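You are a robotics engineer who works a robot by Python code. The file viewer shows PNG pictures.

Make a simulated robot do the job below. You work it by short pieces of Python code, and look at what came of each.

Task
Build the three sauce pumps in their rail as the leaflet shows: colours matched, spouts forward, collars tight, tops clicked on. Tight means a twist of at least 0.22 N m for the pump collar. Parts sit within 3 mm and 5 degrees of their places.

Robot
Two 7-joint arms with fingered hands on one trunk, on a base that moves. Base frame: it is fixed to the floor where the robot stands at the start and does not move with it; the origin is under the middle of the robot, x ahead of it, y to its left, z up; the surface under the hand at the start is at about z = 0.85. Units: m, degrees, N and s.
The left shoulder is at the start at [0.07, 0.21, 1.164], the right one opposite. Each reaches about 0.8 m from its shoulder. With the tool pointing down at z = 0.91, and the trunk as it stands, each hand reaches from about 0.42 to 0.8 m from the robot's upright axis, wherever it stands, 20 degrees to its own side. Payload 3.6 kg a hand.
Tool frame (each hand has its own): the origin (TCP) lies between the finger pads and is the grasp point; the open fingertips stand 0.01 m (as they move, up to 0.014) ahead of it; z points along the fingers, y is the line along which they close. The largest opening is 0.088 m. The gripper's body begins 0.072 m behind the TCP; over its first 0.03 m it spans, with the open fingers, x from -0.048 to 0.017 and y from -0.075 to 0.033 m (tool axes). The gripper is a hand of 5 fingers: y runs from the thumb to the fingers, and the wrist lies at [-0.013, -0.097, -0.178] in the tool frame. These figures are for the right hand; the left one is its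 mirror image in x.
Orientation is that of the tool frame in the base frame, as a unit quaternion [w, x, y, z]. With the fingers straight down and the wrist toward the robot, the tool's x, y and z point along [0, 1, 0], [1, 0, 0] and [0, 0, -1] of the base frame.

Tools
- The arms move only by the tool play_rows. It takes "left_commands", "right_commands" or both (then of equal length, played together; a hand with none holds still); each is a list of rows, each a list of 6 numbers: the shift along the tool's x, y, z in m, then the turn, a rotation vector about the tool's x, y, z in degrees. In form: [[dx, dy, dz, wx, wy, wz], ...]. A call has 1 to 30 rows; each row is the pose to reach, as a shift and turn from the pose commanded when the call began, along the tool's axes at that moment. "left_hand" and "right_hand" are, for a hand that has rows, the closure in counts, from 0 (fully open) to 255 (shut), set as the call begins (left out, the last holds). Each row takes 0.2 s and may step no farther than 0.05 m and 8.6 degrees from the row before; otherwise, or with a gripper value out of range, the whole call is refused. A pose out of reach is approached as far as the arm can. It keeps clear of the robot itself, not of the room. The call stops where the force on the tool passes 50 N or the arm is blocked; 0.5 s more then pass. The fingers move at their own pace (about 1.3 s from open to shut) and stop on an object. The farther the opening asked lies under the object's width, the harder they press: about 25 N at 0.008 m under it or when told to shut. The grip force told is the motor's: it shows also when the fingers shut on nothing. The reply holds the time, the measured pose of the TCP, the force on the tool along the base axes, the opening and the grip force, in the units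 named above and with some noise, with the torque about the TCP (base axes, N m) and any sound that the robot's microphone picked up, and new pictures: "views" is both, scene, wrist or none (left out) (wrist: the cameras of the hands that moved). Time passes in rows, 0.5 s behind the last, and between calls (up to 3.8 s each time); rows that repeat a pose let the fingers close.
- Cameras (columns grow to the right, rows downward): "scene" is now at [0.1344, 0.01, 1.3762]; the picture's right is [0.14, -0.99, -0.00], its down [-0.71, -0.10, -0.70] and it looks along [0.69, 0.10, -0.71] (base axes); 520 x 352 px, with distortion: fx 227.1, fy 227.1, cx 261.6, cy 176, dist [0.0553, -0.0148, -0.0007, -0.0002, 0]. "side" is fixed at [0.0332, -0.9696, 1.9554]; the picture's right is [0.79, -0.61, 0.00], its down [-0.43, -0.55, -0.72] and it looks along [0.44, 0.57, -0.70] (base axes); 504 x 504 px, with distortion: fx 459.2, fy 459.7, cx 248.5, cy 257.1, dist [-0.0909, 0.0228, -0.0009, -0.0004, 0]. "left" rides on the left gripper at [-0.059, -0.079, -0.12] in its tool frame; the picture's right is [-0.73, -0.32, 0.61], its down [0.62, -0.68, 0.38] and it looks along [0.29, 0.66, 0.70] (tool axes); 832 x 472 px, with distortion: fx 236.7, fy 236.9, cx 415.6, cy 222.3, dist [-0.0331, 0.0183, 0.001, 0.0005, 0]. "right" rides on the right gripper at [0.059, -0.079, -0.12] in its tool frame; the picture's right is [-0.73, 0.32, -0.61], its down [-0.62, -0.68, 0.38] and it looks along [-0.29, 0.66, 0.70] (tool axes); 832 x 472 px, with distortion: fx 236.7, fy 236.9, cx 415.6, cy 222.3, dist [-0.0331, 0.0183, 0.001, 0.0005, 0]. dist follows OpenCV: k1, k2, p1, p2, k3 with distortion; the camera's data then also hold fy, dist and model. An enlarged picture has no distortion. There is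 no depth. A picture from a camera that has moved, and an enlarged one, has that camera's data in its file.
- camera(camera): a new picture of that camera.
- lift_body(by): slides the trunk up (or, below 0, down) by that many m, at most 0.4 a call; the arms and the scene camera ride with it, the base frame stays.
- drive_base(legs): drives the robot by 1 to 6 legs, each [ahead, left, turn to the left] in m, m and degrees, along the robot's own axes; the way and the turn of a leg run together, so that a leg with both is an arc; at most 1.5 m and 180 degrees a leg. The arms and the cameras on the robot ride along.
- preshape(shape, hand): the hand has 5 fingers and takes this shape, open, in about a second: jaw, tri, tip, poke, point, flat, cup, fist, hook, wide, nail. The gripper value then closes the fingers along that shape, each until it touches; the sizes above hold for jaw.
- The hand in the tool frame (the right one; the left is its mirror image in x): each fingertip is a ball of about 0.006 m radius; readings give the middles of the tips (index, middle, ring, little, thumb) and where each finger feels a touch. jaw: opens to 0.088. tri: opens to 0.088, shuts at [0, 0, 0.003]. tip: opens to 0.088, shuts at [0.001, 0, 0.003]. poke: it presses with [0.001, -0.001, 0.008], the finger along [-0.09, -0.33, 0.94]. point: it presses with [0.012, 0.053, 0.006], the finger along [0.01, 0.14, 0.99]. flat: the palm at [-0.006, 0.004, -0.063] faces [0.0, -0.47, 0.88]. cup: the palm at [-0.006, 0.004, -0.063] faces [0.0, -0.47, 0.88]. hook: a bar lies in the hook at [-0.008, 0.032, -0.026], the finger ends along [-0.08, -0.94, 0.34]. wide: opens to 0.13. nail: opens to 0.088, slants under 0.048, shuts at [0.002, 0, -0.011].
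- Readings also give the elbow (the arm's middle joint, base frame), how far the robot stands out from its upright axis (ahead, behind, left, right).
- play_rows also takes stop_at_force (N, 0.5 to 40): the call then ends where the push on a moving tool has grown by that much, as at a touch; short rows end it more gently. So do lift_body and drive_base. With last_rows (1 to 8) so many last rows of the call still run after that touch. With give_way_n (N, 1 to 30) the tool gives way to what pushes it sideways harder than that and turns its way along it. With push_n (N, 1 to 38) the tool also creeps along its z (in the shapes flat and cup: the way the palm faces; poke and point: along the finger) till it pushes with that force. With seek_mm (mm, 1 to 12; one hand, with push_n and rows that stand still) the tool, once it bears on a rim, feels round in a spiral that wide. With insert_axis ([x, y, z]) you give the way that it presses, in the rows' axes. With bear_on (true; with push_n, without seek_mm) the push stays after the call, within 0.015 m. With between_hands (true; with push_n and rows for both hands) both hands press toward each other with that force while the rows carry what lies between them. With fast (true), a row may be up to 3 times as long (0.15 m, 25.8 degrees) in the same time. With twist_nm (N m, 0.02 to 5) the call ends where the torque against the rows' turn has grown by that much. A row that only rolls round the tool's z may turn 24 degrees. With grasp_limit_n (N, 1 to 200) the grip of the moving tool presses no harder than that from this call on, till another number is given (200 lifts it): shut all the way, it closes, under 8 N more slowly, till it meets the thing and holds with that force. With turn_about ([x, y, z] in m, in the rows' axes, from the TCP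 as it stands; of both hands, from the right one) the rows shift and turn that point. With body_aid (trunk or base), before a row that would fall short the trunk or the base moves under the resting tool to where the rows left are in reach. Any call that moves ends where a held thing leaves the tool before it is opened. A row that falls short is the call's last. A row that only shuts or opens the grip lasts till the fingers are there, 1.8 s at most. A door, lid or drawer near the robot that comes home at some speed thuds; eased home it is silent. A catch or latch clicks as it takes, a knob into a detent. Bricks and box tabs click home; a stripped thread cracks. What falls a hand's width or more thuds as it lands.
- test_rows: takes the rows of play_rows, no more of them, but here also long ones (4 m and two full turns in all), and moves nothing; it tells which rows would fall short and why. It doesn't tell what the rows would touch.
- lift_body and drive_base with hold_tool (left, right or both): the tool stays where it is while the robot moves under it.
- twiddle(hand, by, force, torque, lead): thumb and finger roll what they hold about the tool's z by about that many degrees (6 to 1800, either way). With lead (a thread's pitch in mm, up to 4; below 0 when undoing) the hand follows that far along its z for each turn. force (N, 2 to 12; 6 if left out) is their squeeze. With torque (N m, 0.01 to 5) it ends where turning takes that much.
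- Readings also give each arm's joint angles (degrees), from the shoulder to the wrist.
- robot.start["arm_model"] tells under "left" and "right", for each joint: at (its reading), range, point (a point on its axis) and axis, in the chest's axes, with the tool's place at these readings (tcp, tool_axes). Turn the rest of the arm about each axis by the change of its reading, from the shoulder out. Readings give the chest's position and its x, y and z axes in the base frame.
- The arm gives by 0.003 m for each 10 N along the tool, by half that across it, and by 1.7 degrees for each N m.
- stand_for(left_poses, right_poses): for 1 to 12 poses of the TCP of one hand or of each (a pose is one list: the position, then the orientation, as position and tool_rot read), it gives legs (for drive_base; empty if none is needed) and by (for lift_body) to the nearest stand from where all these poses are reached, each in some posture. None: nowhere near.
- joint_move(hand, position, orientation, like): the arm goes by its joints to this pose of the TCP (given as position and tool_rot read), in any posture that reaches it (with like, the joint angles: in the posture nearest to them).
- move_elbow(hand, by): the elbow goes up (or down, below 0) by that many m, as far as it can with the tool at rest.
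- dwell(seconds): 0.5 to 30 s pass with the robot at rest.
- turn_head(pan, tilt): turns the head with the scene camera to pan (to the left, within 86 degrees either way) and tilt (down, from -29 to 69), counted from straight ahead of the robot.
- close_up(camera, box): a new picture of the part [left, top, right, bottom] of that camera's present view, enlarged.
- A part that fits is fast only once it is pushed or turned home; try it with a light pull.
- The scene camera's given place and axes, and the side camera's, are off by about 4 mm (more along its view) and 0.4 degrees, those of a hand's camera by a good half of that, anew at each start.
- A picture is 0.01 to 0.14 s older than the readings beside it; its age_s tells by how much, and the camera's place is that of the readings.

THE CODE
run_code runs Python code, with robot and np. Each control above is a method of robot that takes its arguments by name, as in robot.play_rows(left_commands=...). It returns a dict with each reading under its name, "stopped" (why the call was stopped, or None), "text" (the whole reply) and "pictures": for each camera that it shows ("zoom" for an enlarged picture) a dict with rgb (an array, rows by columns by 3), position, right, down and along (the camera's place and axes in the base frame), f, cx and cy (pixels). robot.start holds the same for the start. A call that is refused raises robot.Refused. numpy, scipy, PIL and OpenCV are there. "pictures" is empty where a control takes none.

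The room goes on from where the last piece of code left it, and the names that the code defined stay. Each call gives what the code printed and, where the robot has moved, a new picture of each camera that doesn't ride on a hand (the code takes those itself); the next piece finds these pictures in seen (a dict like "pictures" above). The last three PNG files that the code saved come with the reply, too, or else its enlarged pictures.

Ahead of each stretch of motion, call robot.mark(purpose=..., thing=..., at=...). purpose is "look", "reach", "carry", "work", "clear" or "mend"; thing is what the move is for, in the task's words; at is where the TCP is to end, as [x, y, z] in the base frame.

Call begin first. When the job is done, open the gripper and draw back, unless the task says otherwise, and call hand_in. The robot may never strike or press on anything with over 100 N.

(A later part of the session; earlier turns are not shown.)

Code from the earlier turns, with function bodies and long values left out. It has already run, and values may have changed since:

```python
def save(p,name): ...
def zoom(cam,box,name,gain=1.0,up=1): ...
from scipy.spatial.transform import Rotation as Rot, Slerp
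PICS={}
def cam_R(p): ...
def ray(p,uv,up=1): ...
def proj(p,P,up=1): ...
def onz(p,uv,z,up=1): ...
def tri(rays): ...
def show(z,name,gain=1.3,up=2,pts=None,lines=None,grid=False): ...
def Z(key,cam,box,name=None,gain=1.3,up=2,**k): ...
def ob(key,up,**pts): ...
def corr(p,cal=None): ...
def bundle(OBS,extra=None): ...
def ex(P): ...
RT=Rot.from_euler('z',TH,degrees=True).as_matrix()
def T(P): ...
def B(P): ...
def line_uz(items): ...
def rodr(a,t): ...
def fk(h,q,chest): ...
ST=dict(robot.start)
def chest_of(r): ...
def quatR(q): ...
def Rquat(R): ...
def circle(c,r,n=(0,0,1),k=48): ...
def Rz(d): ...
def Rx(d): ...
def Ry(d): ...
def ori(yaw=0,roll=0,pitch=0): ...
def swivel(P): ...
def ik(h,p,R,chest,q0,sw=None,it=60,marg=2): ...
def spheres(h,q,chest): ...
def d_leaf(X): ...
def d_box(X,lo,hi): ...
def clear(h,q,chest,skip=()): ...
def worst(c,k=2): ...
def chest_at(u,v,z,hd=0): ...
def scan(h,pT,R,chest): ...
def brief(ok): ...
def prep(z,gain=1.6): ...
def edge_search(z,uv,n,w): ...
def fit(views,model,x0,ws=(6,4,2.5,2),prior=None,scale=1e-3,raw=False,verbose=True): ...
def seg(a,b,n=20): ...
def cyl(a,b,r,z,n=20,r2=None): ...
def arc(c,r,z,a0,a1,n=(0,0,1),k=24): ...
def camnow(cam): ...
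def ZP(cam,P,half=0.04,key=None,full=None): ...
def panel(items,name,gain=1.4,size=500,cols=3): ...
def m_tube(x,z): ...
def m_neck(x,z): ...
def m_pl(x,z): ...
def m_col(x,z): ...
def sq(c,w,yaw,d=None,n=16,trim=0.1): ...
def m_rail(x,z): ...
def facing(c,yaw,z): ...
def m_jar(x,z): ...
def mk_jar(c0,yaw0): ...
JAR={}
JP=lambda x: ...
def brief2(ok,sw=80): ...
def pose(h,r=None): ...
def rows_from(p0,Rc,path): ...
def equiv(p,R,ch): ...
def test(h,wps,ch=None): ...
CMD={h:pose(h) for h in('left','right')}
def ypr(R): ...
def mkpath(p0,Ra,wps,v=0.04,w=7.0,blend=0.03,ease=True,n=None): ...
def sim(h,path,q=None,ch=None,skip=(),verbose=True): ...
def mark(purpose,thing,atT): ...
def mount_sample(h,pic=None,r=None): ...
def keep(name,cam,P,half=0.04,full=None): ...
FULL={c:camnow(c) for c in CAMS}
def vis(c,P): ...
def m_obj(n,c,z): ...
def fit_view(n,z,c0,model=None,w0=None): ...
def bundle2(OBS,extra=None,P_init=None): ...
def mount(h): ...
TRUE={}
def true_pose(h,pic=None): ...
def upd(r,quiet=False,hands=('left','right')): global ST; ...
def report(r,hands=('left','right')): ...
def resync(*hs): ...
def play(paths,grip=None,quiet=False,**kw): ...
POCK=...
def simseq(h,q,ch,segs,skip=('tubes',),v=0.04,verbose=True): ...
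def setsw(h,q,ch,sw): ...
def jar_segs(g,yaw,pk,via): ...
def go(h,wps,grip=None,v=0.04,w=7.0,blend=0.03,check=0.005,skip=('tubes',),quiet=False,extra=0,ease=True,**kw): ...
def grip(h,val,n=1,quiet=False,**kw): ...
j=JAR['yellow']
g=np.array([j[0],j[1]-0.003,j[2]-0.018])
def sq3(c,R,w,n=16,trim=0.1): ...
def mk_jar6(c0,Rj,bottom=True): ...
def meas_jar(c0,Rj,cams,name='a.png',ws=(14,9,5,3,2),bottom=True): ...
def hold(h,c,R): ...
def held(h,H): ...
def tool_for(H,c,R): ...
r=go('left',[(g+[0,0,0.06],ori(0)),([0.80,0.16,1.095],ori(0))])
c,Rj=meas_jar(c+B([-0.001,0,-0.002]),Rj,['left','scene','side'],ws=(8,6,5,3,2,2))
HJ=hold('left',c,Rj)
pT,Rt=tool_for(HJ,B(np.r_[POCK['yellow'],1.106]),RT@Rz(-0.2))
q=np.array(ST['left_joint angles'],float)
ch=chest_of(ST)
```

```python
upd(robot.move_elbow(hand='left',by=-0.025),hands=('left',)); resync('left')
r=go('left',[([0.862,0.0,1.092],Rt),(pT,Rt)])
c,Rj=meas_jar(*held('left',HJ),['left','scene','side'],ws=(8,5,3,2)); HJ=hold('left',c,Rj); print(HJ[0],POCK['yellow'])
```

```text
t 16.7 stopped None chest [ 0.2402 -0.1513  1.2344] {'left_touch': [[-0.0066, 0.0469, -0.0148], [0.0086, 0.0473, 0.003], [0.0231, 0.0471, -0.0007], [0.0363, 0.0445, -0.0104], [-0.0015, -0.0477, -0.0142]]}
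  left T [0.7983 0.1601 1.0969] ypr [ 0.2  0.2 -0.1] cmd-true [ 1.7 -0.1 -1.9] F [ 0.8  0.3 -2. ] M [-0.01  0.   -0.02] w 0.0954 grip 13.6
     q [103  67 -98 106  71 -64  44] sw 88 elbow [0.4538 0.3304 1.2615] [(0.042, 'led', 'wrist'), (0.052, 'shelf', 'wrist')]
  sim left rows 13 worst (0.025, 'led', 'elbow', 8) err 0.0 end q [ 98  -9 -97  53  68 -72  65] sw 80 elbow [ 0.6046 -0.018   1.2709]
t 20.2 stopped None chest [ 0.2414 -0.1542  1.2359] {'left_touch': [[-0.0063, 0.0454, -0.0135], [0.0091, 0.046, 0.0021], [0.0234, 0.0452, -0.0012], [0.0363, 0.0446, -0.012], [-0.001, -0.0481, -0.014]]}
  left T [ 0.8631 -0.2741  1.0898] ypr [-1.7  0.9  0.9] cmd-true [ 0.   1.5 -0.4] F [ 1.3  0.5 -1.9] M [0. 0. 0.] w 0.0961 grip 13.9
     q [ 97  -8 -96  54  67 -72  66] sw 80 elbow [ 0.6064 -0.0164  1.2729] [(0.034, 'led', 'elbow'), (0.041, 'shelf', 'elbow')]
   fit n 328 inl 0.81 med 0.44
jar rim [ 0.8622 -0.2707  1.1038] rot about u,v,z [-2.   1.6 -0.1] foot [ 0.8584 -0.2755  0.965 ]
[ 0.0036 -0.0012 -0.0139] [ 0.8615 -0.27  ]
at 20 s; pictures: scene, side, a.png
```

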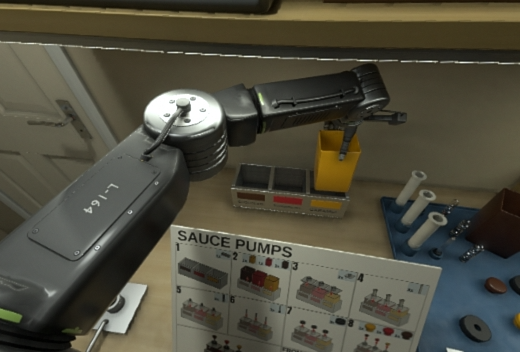

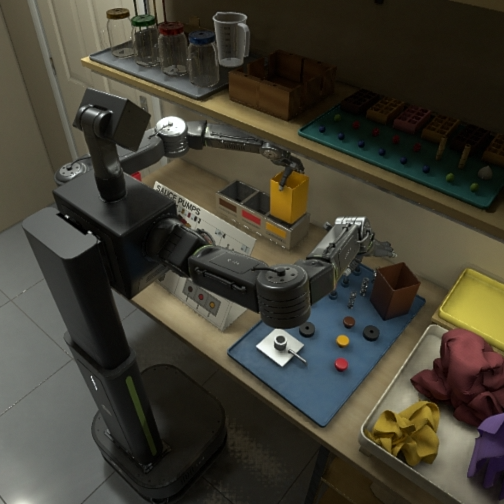

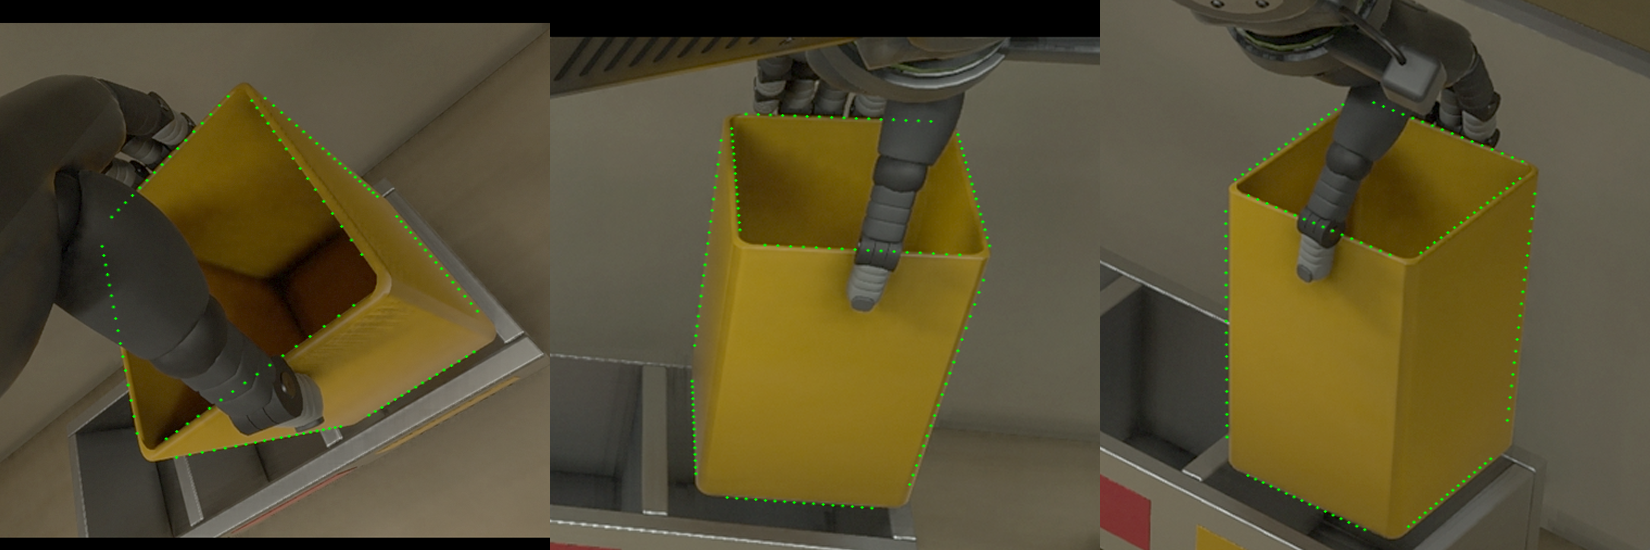

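```python
c,Rj=meas_jar(c+B([0,0,-0.001]),Rj,['left','scene','side'],ws=(12,10,8,6,5,4,3,2,2)); HJ=hold('left',c,Rj); print(HJ[0],POCK['yellow'])
```

```text
fit n 348 inl 0.78 med 0.5
jar rim [ 0.8622 -0.2708  1.1039] rot about u,v,z [-2.7  1.5 -0. ] foot [ 0.8584 -0.2774  0.9651]
[ 0.0034 -0.0013 -0.014 ] [ 0.8615 -0.27  ]
at 20 s; pictures: a.png
```

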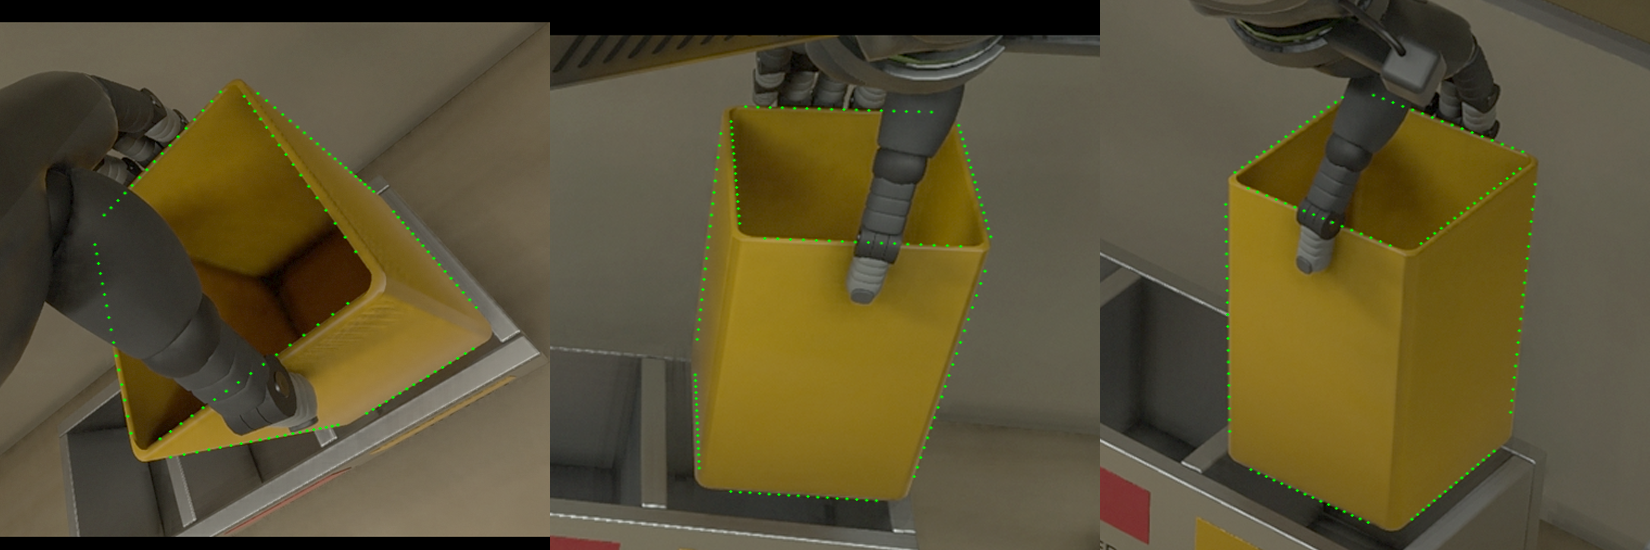

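```python
JD=np.array([0.0937,0.089,0.0884,0.139,0.004])
def mk_jar6(c0,Rj,bottom=True):
    def m(x,z):
        wo,wi,wb,hh,rc=x[6:11] if len(x)>6 else JD
        R=Rot.from_rotvec(x[3:6]*10).as_matrix()@Rj; c=x[:3]; d=np.array(z['position'])-c0
        F=[i for i,n in enumerate(([-1,0,0],[0,-1,0],[1,0,0],[0,1,0])) if (Rj@n)@d>0.05]
        top=sq3(c,R,wo); inn=sq3(c,R,wi); bot=sq3(c-hh*R[:,2],R,wb,trim=0.15)
        L=[top[i] for i in range(4) if i not in F]+[inn[i] for i in F]
        if bottom:
            L+=[bot[i] for i in F]
            for i,(a,b) in enumerate(((-1,1),(-1,-1),(1,-1),(1,1))):
                if (i in F)!=((i-1)%4 in F):
                    dd=Rj.T@d-np.array([a,b,0])*0.043; nn=np.array([-dd[1],dd[0],0]); nn/=np.linalg.norm(nn); nn*=np.sign(nn@[a,b,0])
                    p1=c+R@(np.array([a,b,0])*(wo/2-rc)+rc*nn); p2=c+R@(np.array([a,b,0])*(wb/2-rc)+rc*nn-[0,0,hh]); L.append(seg(p1+(p2-p1)*0.08,p1+(p2-p1)*0.9,20))
        return L
    return m
vs=[PICS['tmp_'+k] for k in('left','scene','side')]
m=mk_jar6(c,Rj)
for V in (vs,vs[1:]):
    x=fit(V,m,np.r_[c,0,0,0,JD],ws=(8,8,6,6,4,4,3,2,2),prior=lambda x:(x[6:]-JD)/0.003)
    R=Rot.from_rotvec(x[3:6]*10).as_matrix()@Rj
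    print(T(x[:3]),np.round(Rot.from_matrix(RT.T@R).as_rotvec(degrees=True),1),'foot',T(x[:3]-0.139*R[:,2]),x[6:])
panel([(z,c-0.05*Rj[:,2],0.115,(lambda zc:m(x,zc))) for z in vs],'a.png',size=600,gain=1.6)
print([z['age_s'] for z in vs])
```

```text
fit n 366 inl 0.9 med 0.24
[ 0.8626 -0.2705  1.1038] [-2.4  1.4 -0.1] foot [ 0.8592 -0.2764  0.9649] [0.0933 0.0887 0.0903 0.1383 0.0033]
   fit n 263 inl 0.95 med 0.23
[ 0.864  -0.2705  1.1027] [-2.4  1.5 -0.3] foot [ 0.8605 -0.2763  0.9638] [0.0935 0.0881 0.0899 0.1386 0.005 ]
[0.025, 0.025, 0.098]
at 20 s; pictures: a.png
```

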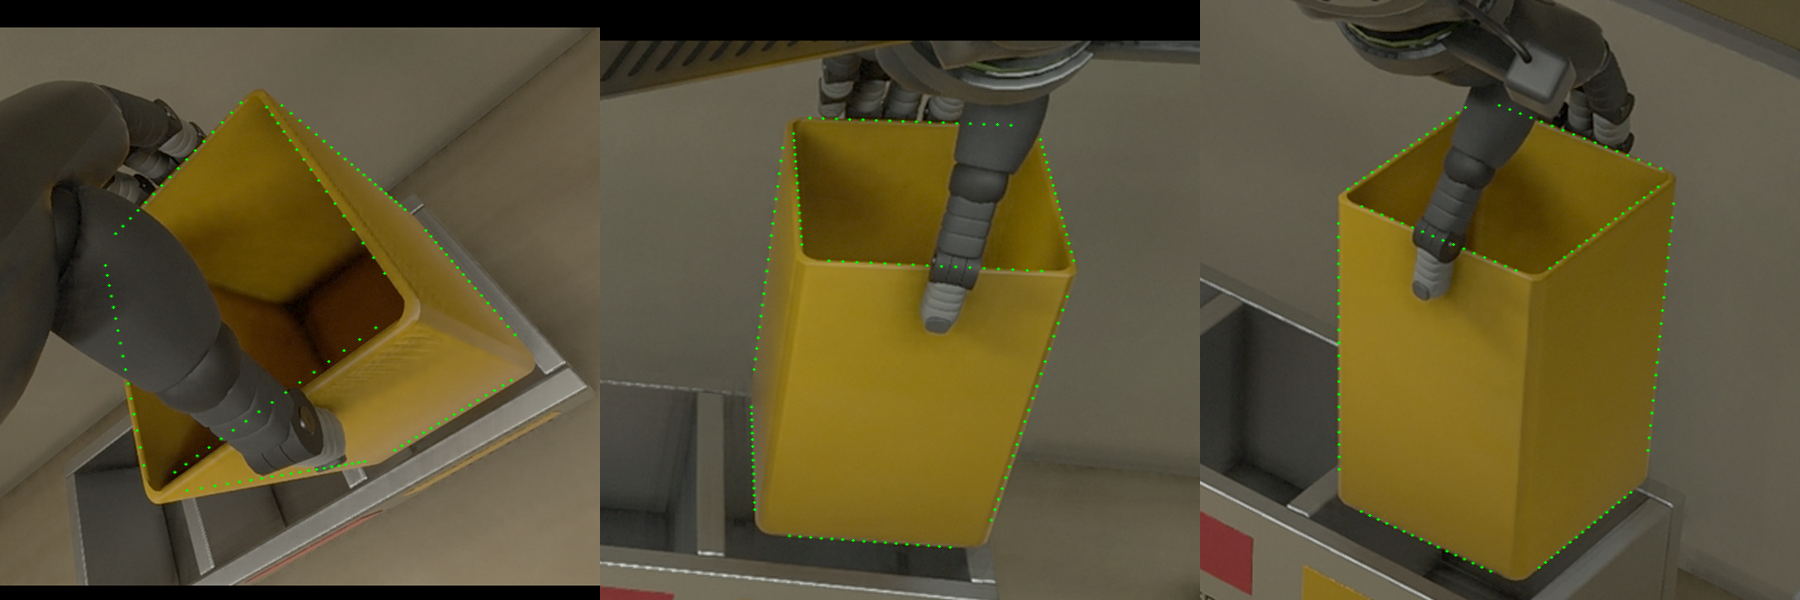

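```python
JD=np.array([0.0935,0.0885,0.090,0.1386,0.0045])
c,Rj=x[:3],R; HJ=hold('left',c,Rj)
pk=POCK['yellow']; RP=RT@Rz(-0.15)
w1=tool_for(HJ,B(np.r_[pk,1.098]),RP); w2=tool_for(HJ,B(np.r_[pk,1.05]),RP); w3=tool_for(HJ,B(np.r_[pk,1.012]),RP); w4=tool_for(HJ,B(np.r_[pk,0.99]),RP)
path=mkpath(*CMD['left'],[w1],v=0.01,w=1.5,n=2,ease=False)
path+=mkpath(*path[-1],[w3],v=0.018)
sim('left',path)
r=play({'left':path})
c,Rj=meas_jar(*held('left',HJ),['scene','side'],ws=(6,5,3,2),bottom=False)
```

```text
sim left rows 9 worst (0.034, 'led', 'elbow', 0) err 0.0 end q [  89  -10 -103   53   60  -67   72] sw 79 elbow [ 0.6067 -0.0255  1.2267]
t 22.5 stopped None chest [ 0.2425 -0.154   1.236 ] {'left_touch': [[-0.0064, 0.0457, -0.0139], [0.0094, 0.0453, 0.003], [0.0225, 0.0448, -0.0016], [0.0366, 0.0448, -0.0124], [-0.0008, -0.0481, -0.0146]]}
  left T [ 0.8607 -0.2739  1.0008] ypr [-1.7  3.2 -0.5] cmd-true [ 0.2  0.9 -1.8] F [ 0.4 -0.2 -1.1] M [-0.04 -0.   -0.02] w 0.0958 grip 14.4
     q [ 86  -9 -96  55  53 -70  70] sw 87 elbow [ 0.6077 -0.0174  1.2104] [(0.037, 'leaf', 'elbow'), (0.072, 'rail', 'knuck')]
   fit n 110 inl 0.88 med 0.26
jar rim [ 0.8619 -0.2704  1.012 ] rot about u,v,z [ 0.3 -0.1 -0.7] foot [ 0.8621 -0.2696  0.873 ]
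at 22 s; pictures: scene, side, a.png
```

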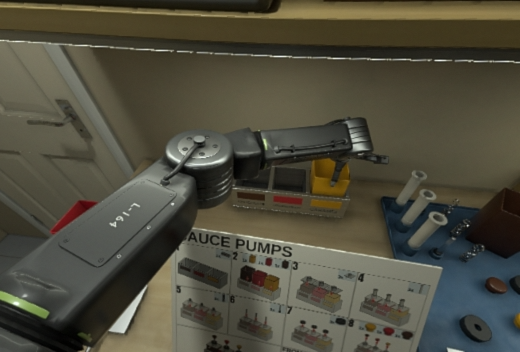

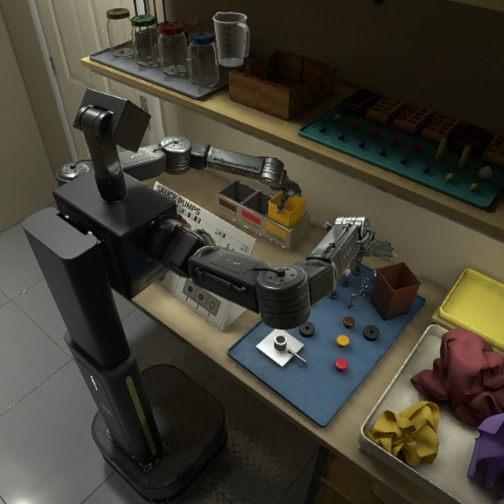

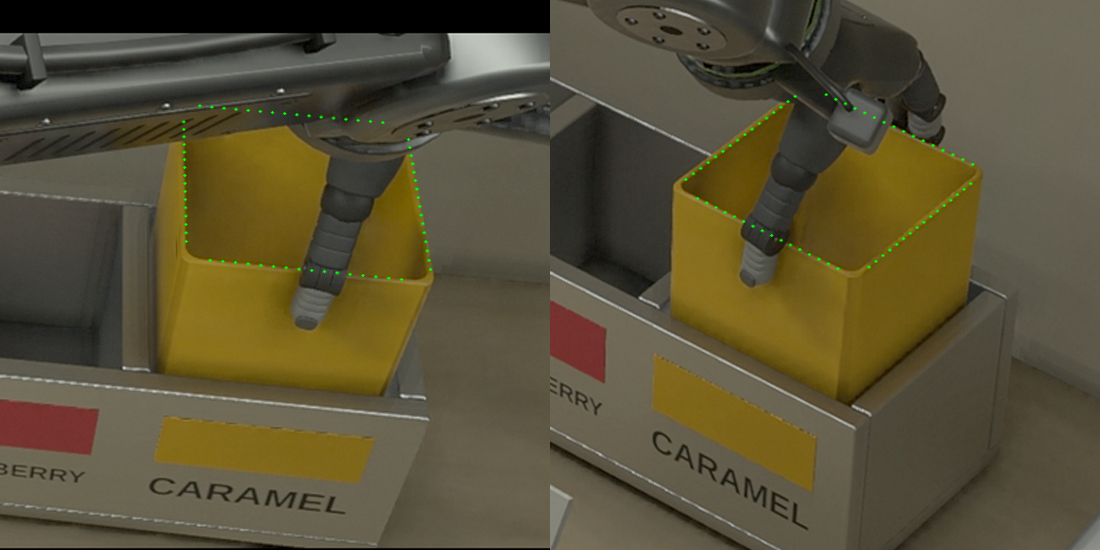

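```python
def down(h,d,step=0.004,dxy=(0,0),**kw):
    p,R=CMD[h]; n=max(1,int(np.ceil(abs(d)/step))); path=[(p+B([dxy[0],dxy[1],-d*(i+1)/n]),R) for i in range(n)]
    return play({h:path},**kw)
r=down('left',0.024,stop_at_force=3)
c,Rj=meas_jar(*held('left',HJ),['scene','side'],ws=(8,5,3,2),bottom=False)
```

```text
t 23.9 stopped stopped in row 5 (left hand): the force on the tool changed by as much as was asked; the commanded pose now lies on the row's line, as far along as the tool got chest [ 0.2421 -0.154   1.2359] {'left_touch': [[-0.0073, 0.0462, -0.0144], [0.0089, 0.045, 0.0031], [0.0234, 0.0453, -0.0013], [0.0363, 0.0447, -0.013], [-0.0008, -0.0478, -0.0136]], 'stopped in row 5 (left hand)': "the force on the tool changed by as much as was asked; the commanded pose now lies on the row's line, as far along as the tool got"}
  left T [ 0.8615 -0.2754  0.9899] ypr [-1.6  3.2 -0.7] cmd-true [0. 0. 0.] F [-0.2 -0.1  0.3] M [-0.04 -0.06 -0.02] w 0.0958 grip 13.9
     q [ 85  -9 -96  54  52 -70  70] sw 87 elbow [ 0.6052 -0.0192  1.2076] [(0.031, 'leaf', 'elbow'), (0.064, 'rail', 'knuck')]
   fit n 119 inl 0.87 med 0.28
jar rim [ 0.8626 -0.2714  1.0024] rot about u,v,z [ 0.  -0.2 -0.8] foot [ 0.8632 -0.2714  0.8634]
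at 24 s; pictures: scene, side, a.png
```

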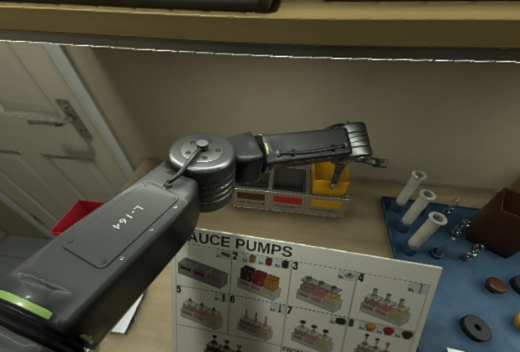

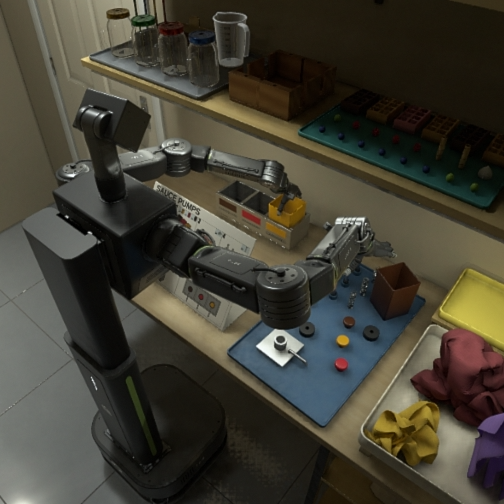

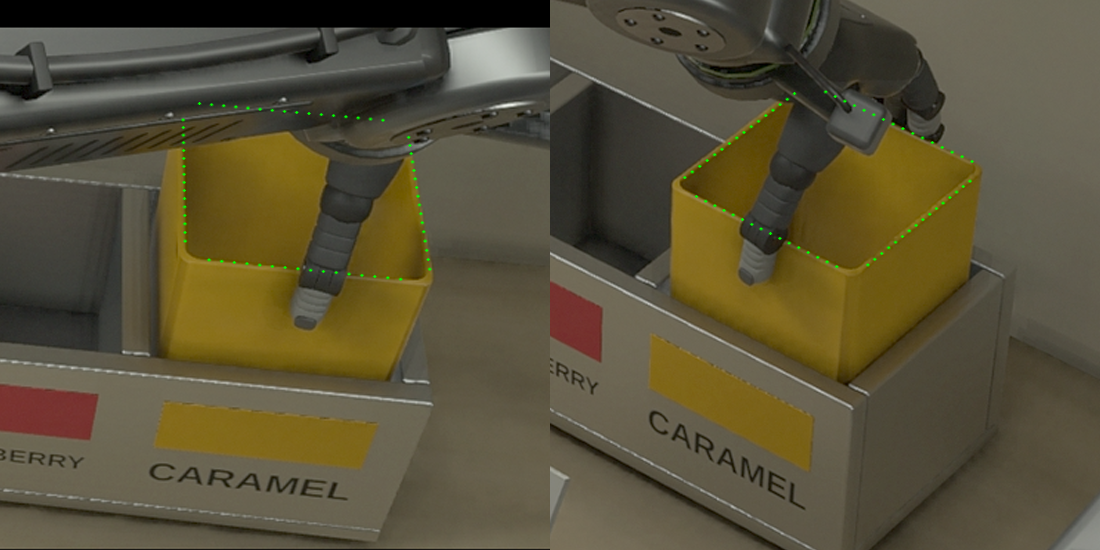

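```python
mark('clear','yellow jar',T(CMD['left'][0])+[0,0,0.05])
grip('left',0,quiet=True)
j=JAR['red']; g=np.array([j[0]+0.002,j[1]-0.004,j[2]-0.015])
p=T(CMD['left'][0])
mark('reach','red jar',g)
r=go('left',[(p+[0,0,0.05],CMD['left'][1]),([0.83,0.05,1.05],ori(0)),([0.70,0.29,1.05],ori(0)),(g+[0,0,0.05],ori(0))])
c,Rj=meas_jar(B(np.r_[POCK['yellow'],1.002]),RT,['scene','side'],ws=(8,5,3,2),bottom=False); JIN={'yellow':(c,Rj)}
c,Rj=meas_jar(B(j[:3]),RT,['left'],name='b.png',ws=(14,10,8,5,3,2))
```

```text
sim left rows 20 worst (0.039, 'leaf', 'elbow', 0) err 0.0 end q [ 90 107 -96 119  78 -48  16] sw 87 elbow [0.2489 0.3591 1.234 ]
t 30.7 stopped None chest [ 0.2397 -0.1512  1.2364] {}
  left T [0.635  0.3167 1.0267] ypr [ 0.  -0.1  0.2] cmd-true [ 0.3 -0.8  0.2] F [ 0.2 -0.1 -0.6] M [-0.   -0.02 -0.04] w 0.1295 grip 0.0
     q [ 100  108 -104  119   77  -52   15] sw 90 elbow [0.247  0.3594 1.2191] [(0.141, 'led', 'wrist'), (0.142, 'shelf', 'wrist')]
   fit n 128 inl 1.0 med 0.22
jar rim [ 0.8628 -0.2715  1.0024] rot about u,v,z [ 0.1 -0.2 -0.4] foot [ 0.8632 -0.2712  0.8634]
   fit n 122 inl 0.91 med 0.24
jar rim [0.6331 0.3195 0.9913] rot about u,v,z [ 0.2 -0.2 -0.3] foot [0.6335 0.3199 0.8523]
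at 31 s; pictures: scene, side, a.png, b.png
```

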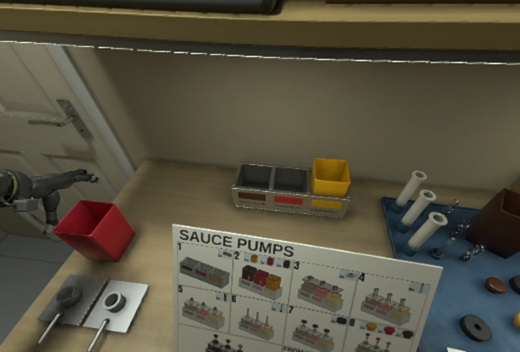

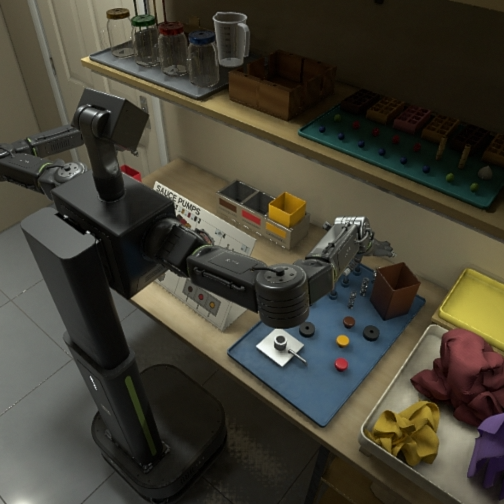

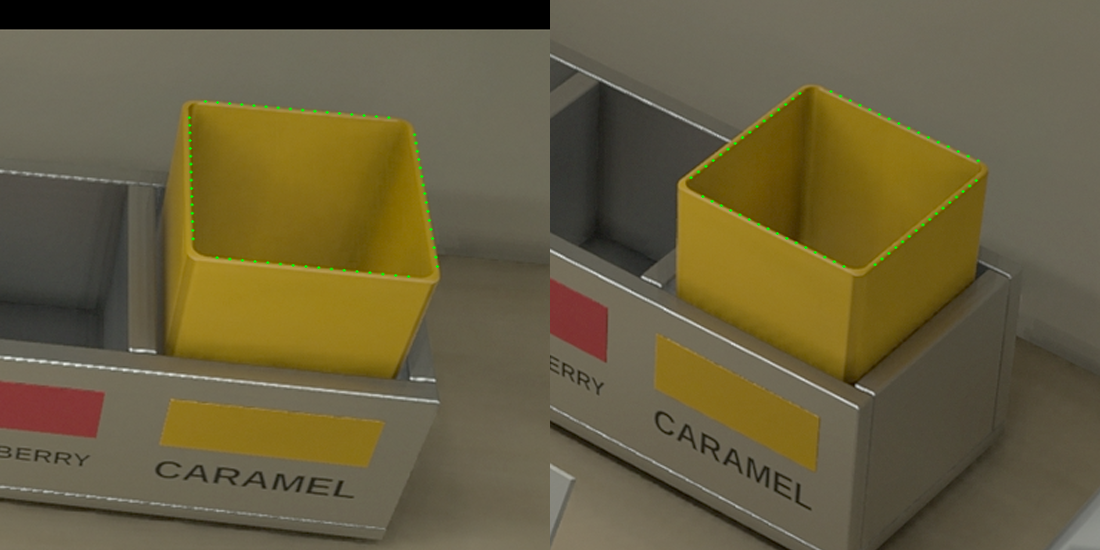

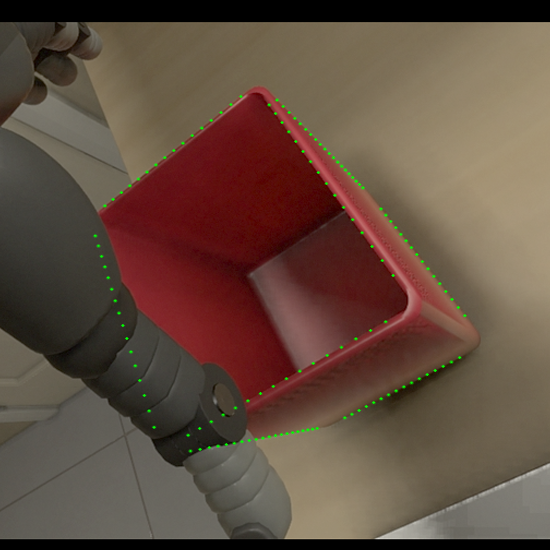

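```python
go('left',[(g,ori(0))],v=0.025,quiet=True)
r=grip('left',255,grasp_limit_n=16)
HJ=hold('left',B(j[:3]),RT)
mark('carry','red jar',np.r_[POCK['red'],0.988])
r=go('left',[(g+[0,0,0.05],ori(0)),([0.80,0.17,1.07],ori(0))])
c,Rj=meas_jar(*held('left',HJ),['left','scene','side'],ws=(14,10,8,6,4,3,2)); HJ=hold('left',c,Rj); print(HJ[0])
pT,Rt=tool_for(HJ,B(np.r_[POCK['red'],1.103]),RP); print(pT,ypr(Rt))
simseq('left',np.array(ST['left_joint angles'],float),chest_of(ST),[[([0.855,0.06,1.09],Rt),(pT,Rt)],[(pT-[0,0,0.10],Rt)]]);
```

```text
t 34.0 stopped None chest [ 0.2387 -0.1517  1.2362] {'left_mean force': [0.04, 0.08, 0.68], 'left_touch': [[-0.0061, 0.0452, -0.0133], [0.0089, 0.0445, 0.0024], [0.0227, 0.0437, 0.0003], [0.0365, 0.0445, -0.0126], [-0.0013, -0.0491, -0.0126]], 'right_mean force': [0.15, -0.04, 0.06]}
  left T [0.633  0.3173 0.9774] ypr [-0.  -0.   0.1] cmd-true [ 2.4 -1.4 -0.5] F [-1.8  0.5  5. ] M [ 0.02  0.17 -0.03] w 0.0915 grip 15.8
     q [  96  106 -110  117   71  -42   18] sw 83 elbow [0.2546 0.3632 1.2194] [(0.147, 'table', 'knuck'), (0.185, 'led', 'wrist')]
  sim left rows 9 worst (0.07, 'led', 'wrist', 8) err 0.0 end q [ 100   68 -101  104   69  -59   44] sw 86 elbow [0.4512 0.3313 1.2568]
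t 36.3 stopped None chest [ 0.2414 -0.1515  1.2371] {'left_touch': [[-0.006, 0.0481, -0.0125], [0.0093, 0.048, 0.0029], [0.0235, 0.0472, -0.0028], [0.0353, 0.0444, -0.0113], [-0.0015, -0.0455, -0.0086]]}
  left T [0.8007 0.1701 1.0701] ypr [ 0.3 -0.1  0.3] cmd-true [-0.7 -0.1 -0.1] F [ 0.2  0.3 -1.2] M [0.01 0.02 0.01] w 0.0848 grip 16.2
     q [ 100   68 -100  104   69  -60   43] sw 87 elbow [0.4499 0.3333 1.2562] [(0.069, 'led', 'wrist'), (0.079, 'shelf', 'wrist')]
   fit n 374 inl 0.73 med 0.44
jar rim [0.8006 0.1722 1.082 ] rot about u,v,z [-2.6 -1.9  0.8] foot [0.8053 0.166  0.9432]
[ 0.0021 -0.0001 -0.0119]
[ 0.8615 -0.1614  1.091 ] [-0.7234  2.442   2.2161]
    [0.021 led/elbow sw80 ez1.28 e0] [0.030 led/elbow sw79 ez1.23 e0] [  90   10 -103   74   59  -66   73]
at 36 s; pictures: scene, side, a.png
```

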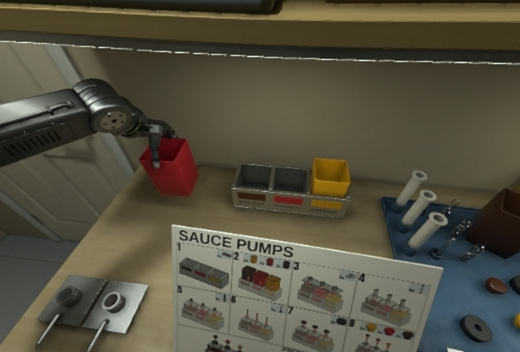

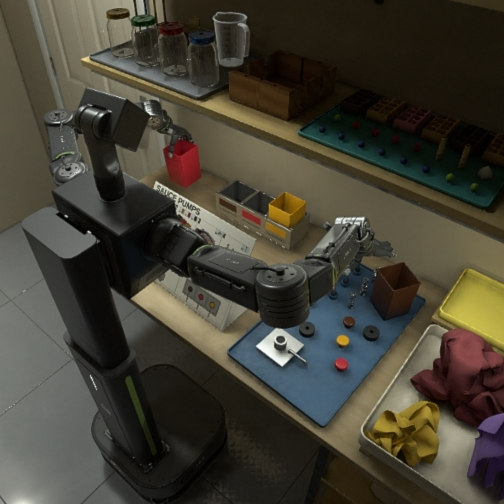

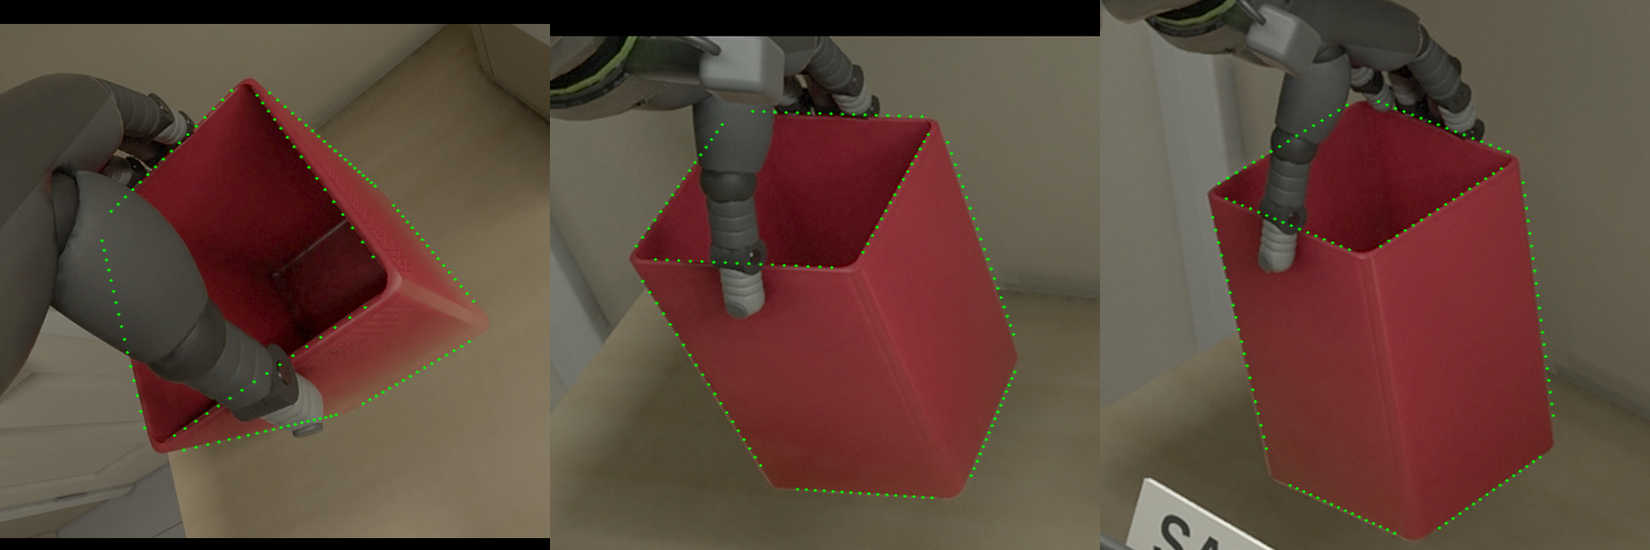

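```python
pT,Rt=tool_for(HJ,B(np.r_[POCK['red'],1.107]),RP)
r=go('left',[([0.845,0.09,1.095],Rt),(pT,Rt)])
c,Rj=meas_jar(*held('left',HJ),['scene','side'],ws=(12,10,8,8,6,4,3,2)); HJ=hold('left',c,Rj); print(HJ[0],POCK['red'])
```

```text
sim left rows 11 worst (0.019, 'led', 'elbow', 10) err 0.0 end q [100  11 -97  75  68 -74  67] sw 80 elbow [0.6128 0.0902 1.2848]
t 40.0 stopped None chest [ 0.2418 -0.1536  1.2365] {'left_touch': [[-0.007, 0.0475, -0.0115], [0.0092, 0.047, 0.0026], [0.0233, 0.0464, -0.0003], None, [-0.0022, -0.0471, -0.0107]]}
  left T [ 0.8588 -0.1584  1.0947] ypr [-0.7  2.3  2.3] cmd-true [ 2.7 -3.   0.3] F [ 0.9  0.3 -1.9] M [ 0.    0.   -0.03] w 0.0843 grip 15.5
     q [ 105   12 -105   77   74  -69   69] sw 72 elbow [0.6044 0.0911 1.3061] [(-0.001, 'led', 'elbow'), (0.003, 'shelf', 'elbow')]
   fit n 242 inl 0.95 med 0.24
jar rim [ 0.8602 -0.1573  1.1061] rot about u,v,z [2.2 0.8 0.3] foot [ 0.8581 -0.1518  0.9672]
[ 0.0016  0.001  -0.0113] [ 0.8619 -0.1598]
at 40 s; pictures: scene, side, a.png
```

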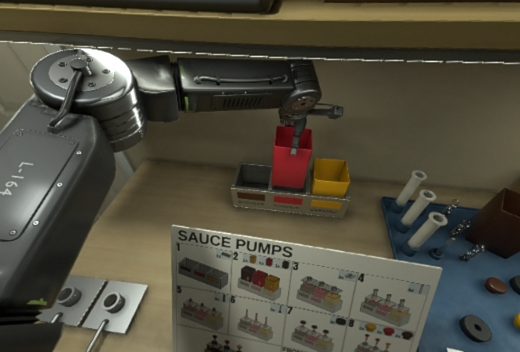

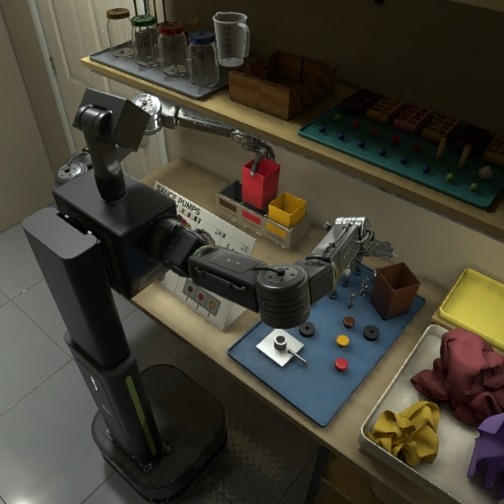

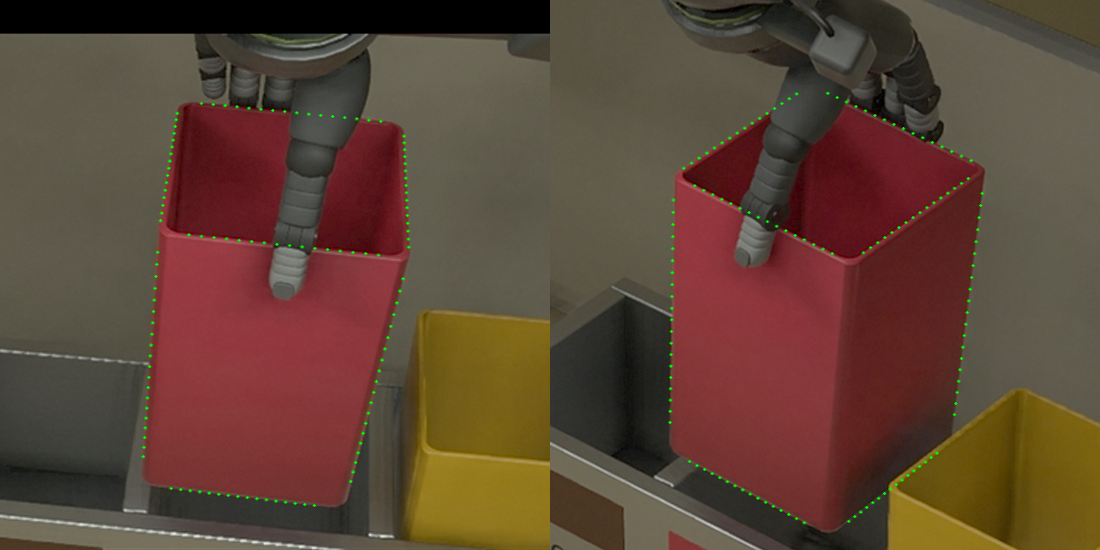

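```python
def refresh():
    for h in('left','right'): FULL[h]=camnow(h); TRUE[h]=true_pose(h,FULL[h])
refresh(); print(T(CMD['left'][0]-TRUE['left'][0])*1000)
c,Rj=meas_jar(*held('left',HJ),['scene','side'],ws=(6,4,3,2)); HJ=hold('left',c,Rj); print(HJ[0],POCK['red'])
e=np.array(ST['left_elbow'])
z1=ZP('scene',e,0.13); z2=ZP('side',e,0.13)
P,A=fk('left',ST['left_joint angles'],chest_of(ST))[2:]
ln=[circle(P[3]+s*0.055*A[3],0.045,A[3]) for s in(1,-1)]+[seg(B([0.62,0.3,1.38]),B([0.62,-0.2,1.38]),40)]
panel([(z,e,0.13,ln) for z in(z1,z2)],'b.png',size=600,gain=1.6)
```

```text
[ 2.7649 -3.0102  0.3163]
   fit n 243 inl 0.93 med 0.24
jar rim [ 0.8603 -0.1573  1.1061] rot about u,v,z [2.3 0.9 0.3] foot [ 0.8582 -0.1518  0.9672]
[ 0.0016  0.001  -0.0114] [ 0.8619 -0.1598]
at 40 s; pictures: a.png, b.png
```

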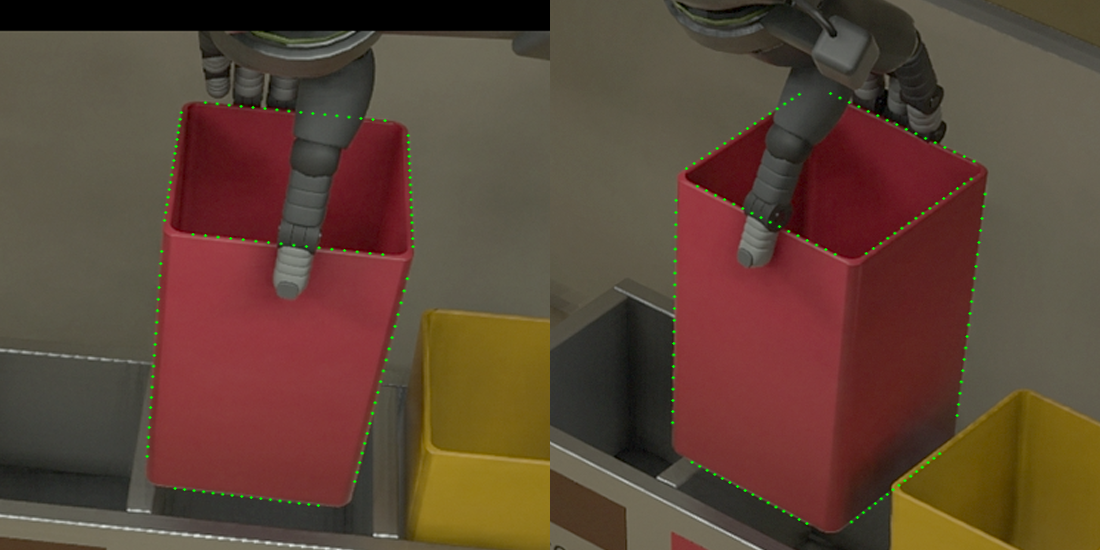

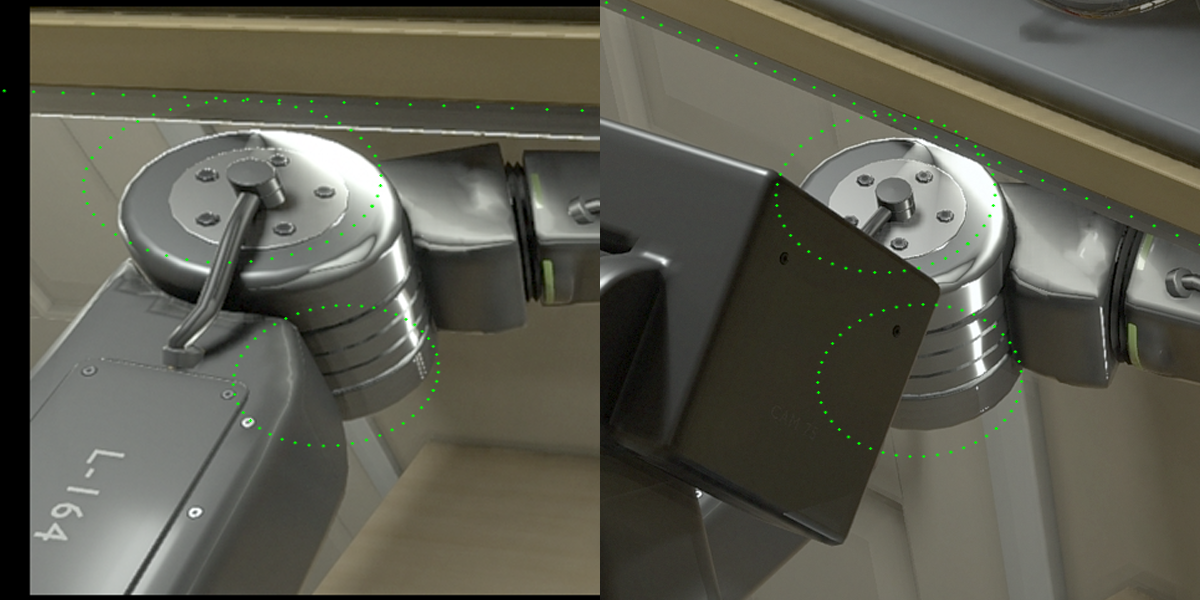

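```python
MOVES=[]
_play=play
def play(paths,grip=None,quiet=False,**kw):
    pre={h:(np.array(ST[h+'_joint angles'],float),TRUE[h],CMD[h]) for h in paths}
    r=_play(paths,grip,quiet,**kw)
    for h in paths: MOVES.append(dict(h=h,q0=pre[h][0],true0=pre[h][1],cmd0=pre[h][2],path=paths[h],q1=np.array(ST[h+'_joint angles'],float),true1=TRUE[h],ch=chest_of(ST),stopped=r['stopped'],kw=kw))
    return r
def put_jar(h,H,pk):
    w1=tool_for(H,B(np.r_[pk,1.098]),RP); w3=tool_for(H,B(np.r_[pk,1.014]),RP)
    path=mkpath(*CMD[h],[w1],v=0.01,w=1.5,n=2,ease=False); path+=mkpath(*path[-1],[w3],v=0.018)
    sim(h,path); return play({h:path})
CMD['left']=(TRUE['left'][0]+0.3*(CMD['left'][0]-TRUE['left'][0]),TRUE['left'][1])
put_jar('left',HJ,POCK['red'])
c,Rj=meas_jar(*held('left',HJ),['scene','side'],ws=(8,6,5,3,2),bottom=False); HJ=hold('left',c,Rj)
```

```text
sim left rows 9 worst (0.002, 'led', 'elbow', 0) err 0.0 end q [  96   12 -110   77   64  -61   77] sw 72 elbow [0.6159 0.0906 1.2602]
t 42.3 stopped None chest [ 0.2412 -0.1536  1.2321] {'left_touch': [[-0.0073, 0.0474, -0.011], [0.0094, 0.0464, 0.0023], [0.0233, 0.0477, -0.0026], None, [-0.0007, -0.0465, -0.0088]]}
  left T [ 0.8611 -0.1613  1.0021] ypr [-1.3  0.1  1.5] cmd-true [-0.5 -0.   0.5] F [ 0.4 -0.1 -1.3] M [-0.02  0.    0.01] w 0.084 grip 16.1
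     q [  97   12 -110   77   65  -60   76] sw 71 elbow [0.6152 0.0892 1.2585] [(0.042, 'led', 'elbow'), (0.051, 'shelf', 'elbow')]
   fit n 114 inl 0.93 med 0.23
jar rim [ 0.8629 -0.1595  1.0142] rot about u,v,z [ 0.9  0.4 -0.8] foot [ 0.8619 -0.1572  0.8752]
at 42 s; pictures: scene, side, a.png
```

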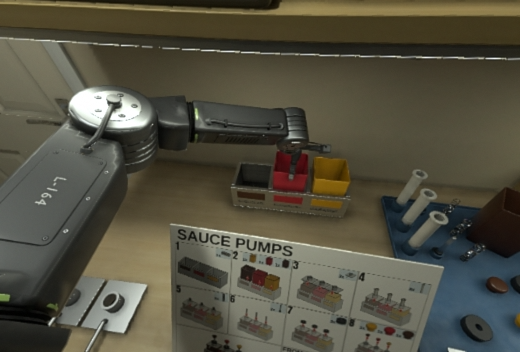

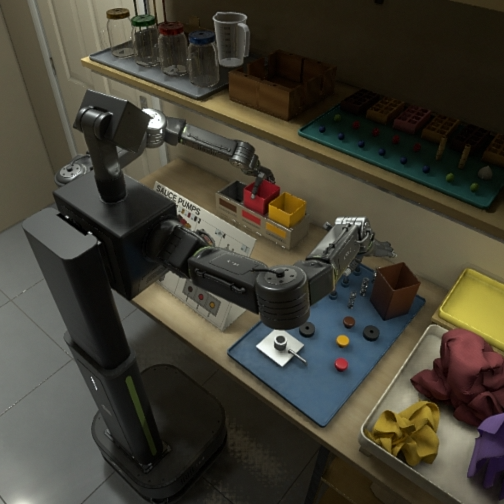

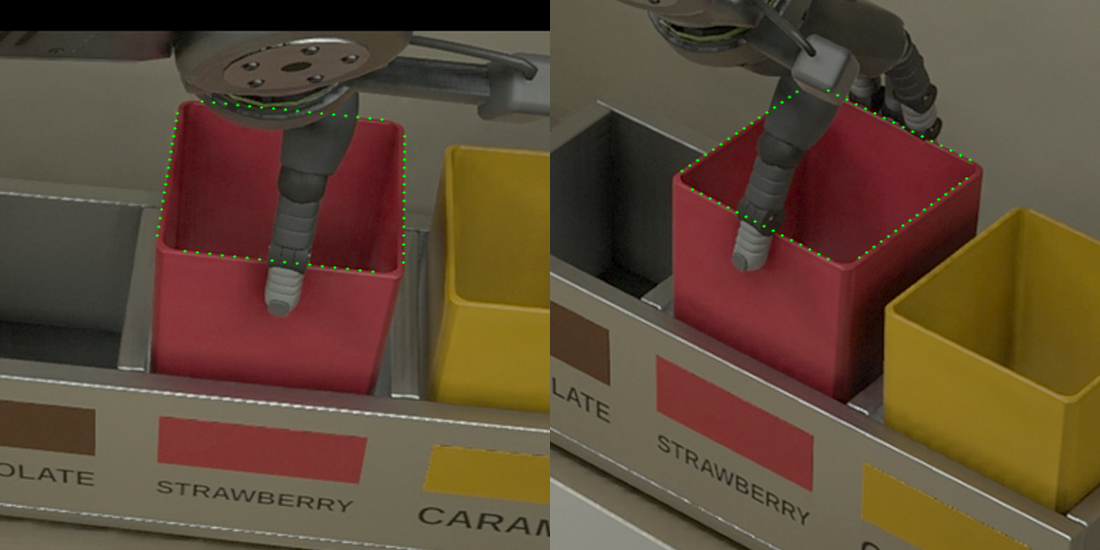

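```python
def seat_jar(h,H,pk):
    path=[(B(p),R) for p,R in [tool_for(H,B(np.r_[pk,z]),RP) for z in(1.011,1.008,1.005,1.002,0.999,0.996,0.993,0.990)]]
    return play({h:path},stop_at_force=3)
seat_jar('left',HJ,POCK['red'])
c,Rj=meas_jar(*held('left',HJ),['scene','side'],ws=(8,5,3,2),bottom=False)
```

```text
t 43.7 stopped stopped in row 5 (left hand): the force on the tool changed by as much as was asked; the commanded pose now lies on the row's line, as far along as the tool got chest [ 0.241  -0.1537  1.2321] {'left_touch': [[-0.0055, 0.0482, -0.0103], [0.0095, 0.0464, 0.0027], [0.0234, 0.0474, -0.0026], None, [-0.0012, -0.046, -0.01]], 'stopped in row 5 (left hand)': "the force on the tool changed by as much as was asked; the commanded pose now lies on the row's line, as far along as the tool got"}
  left T [ 0.8614 -0.162   0.9946] ypr [-0.8 -1.   1.4] cmd-true [0. 0. 0.] F [-0.9  0.   0.8] M [-0.04 -0.06 -0.02] w 0.0839 grip 16.4
     q [  96   12 -110   78   64  -60   78] sw 71 elbow [0.6151 0.093  1.2531] [(0.048, 'led', 'elbow'), (0.057, 'shelf', 'elbow')]
   fit n 123 inl 0.86 med 0.38
jar rim [ 0.864  -0.1595  1.0046] rot about u,v,z [1.9 0.4 0.3] foot [ 0.863  -0.1549  0.8657]
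at 44 s; pictures: scene, side, a.png
```

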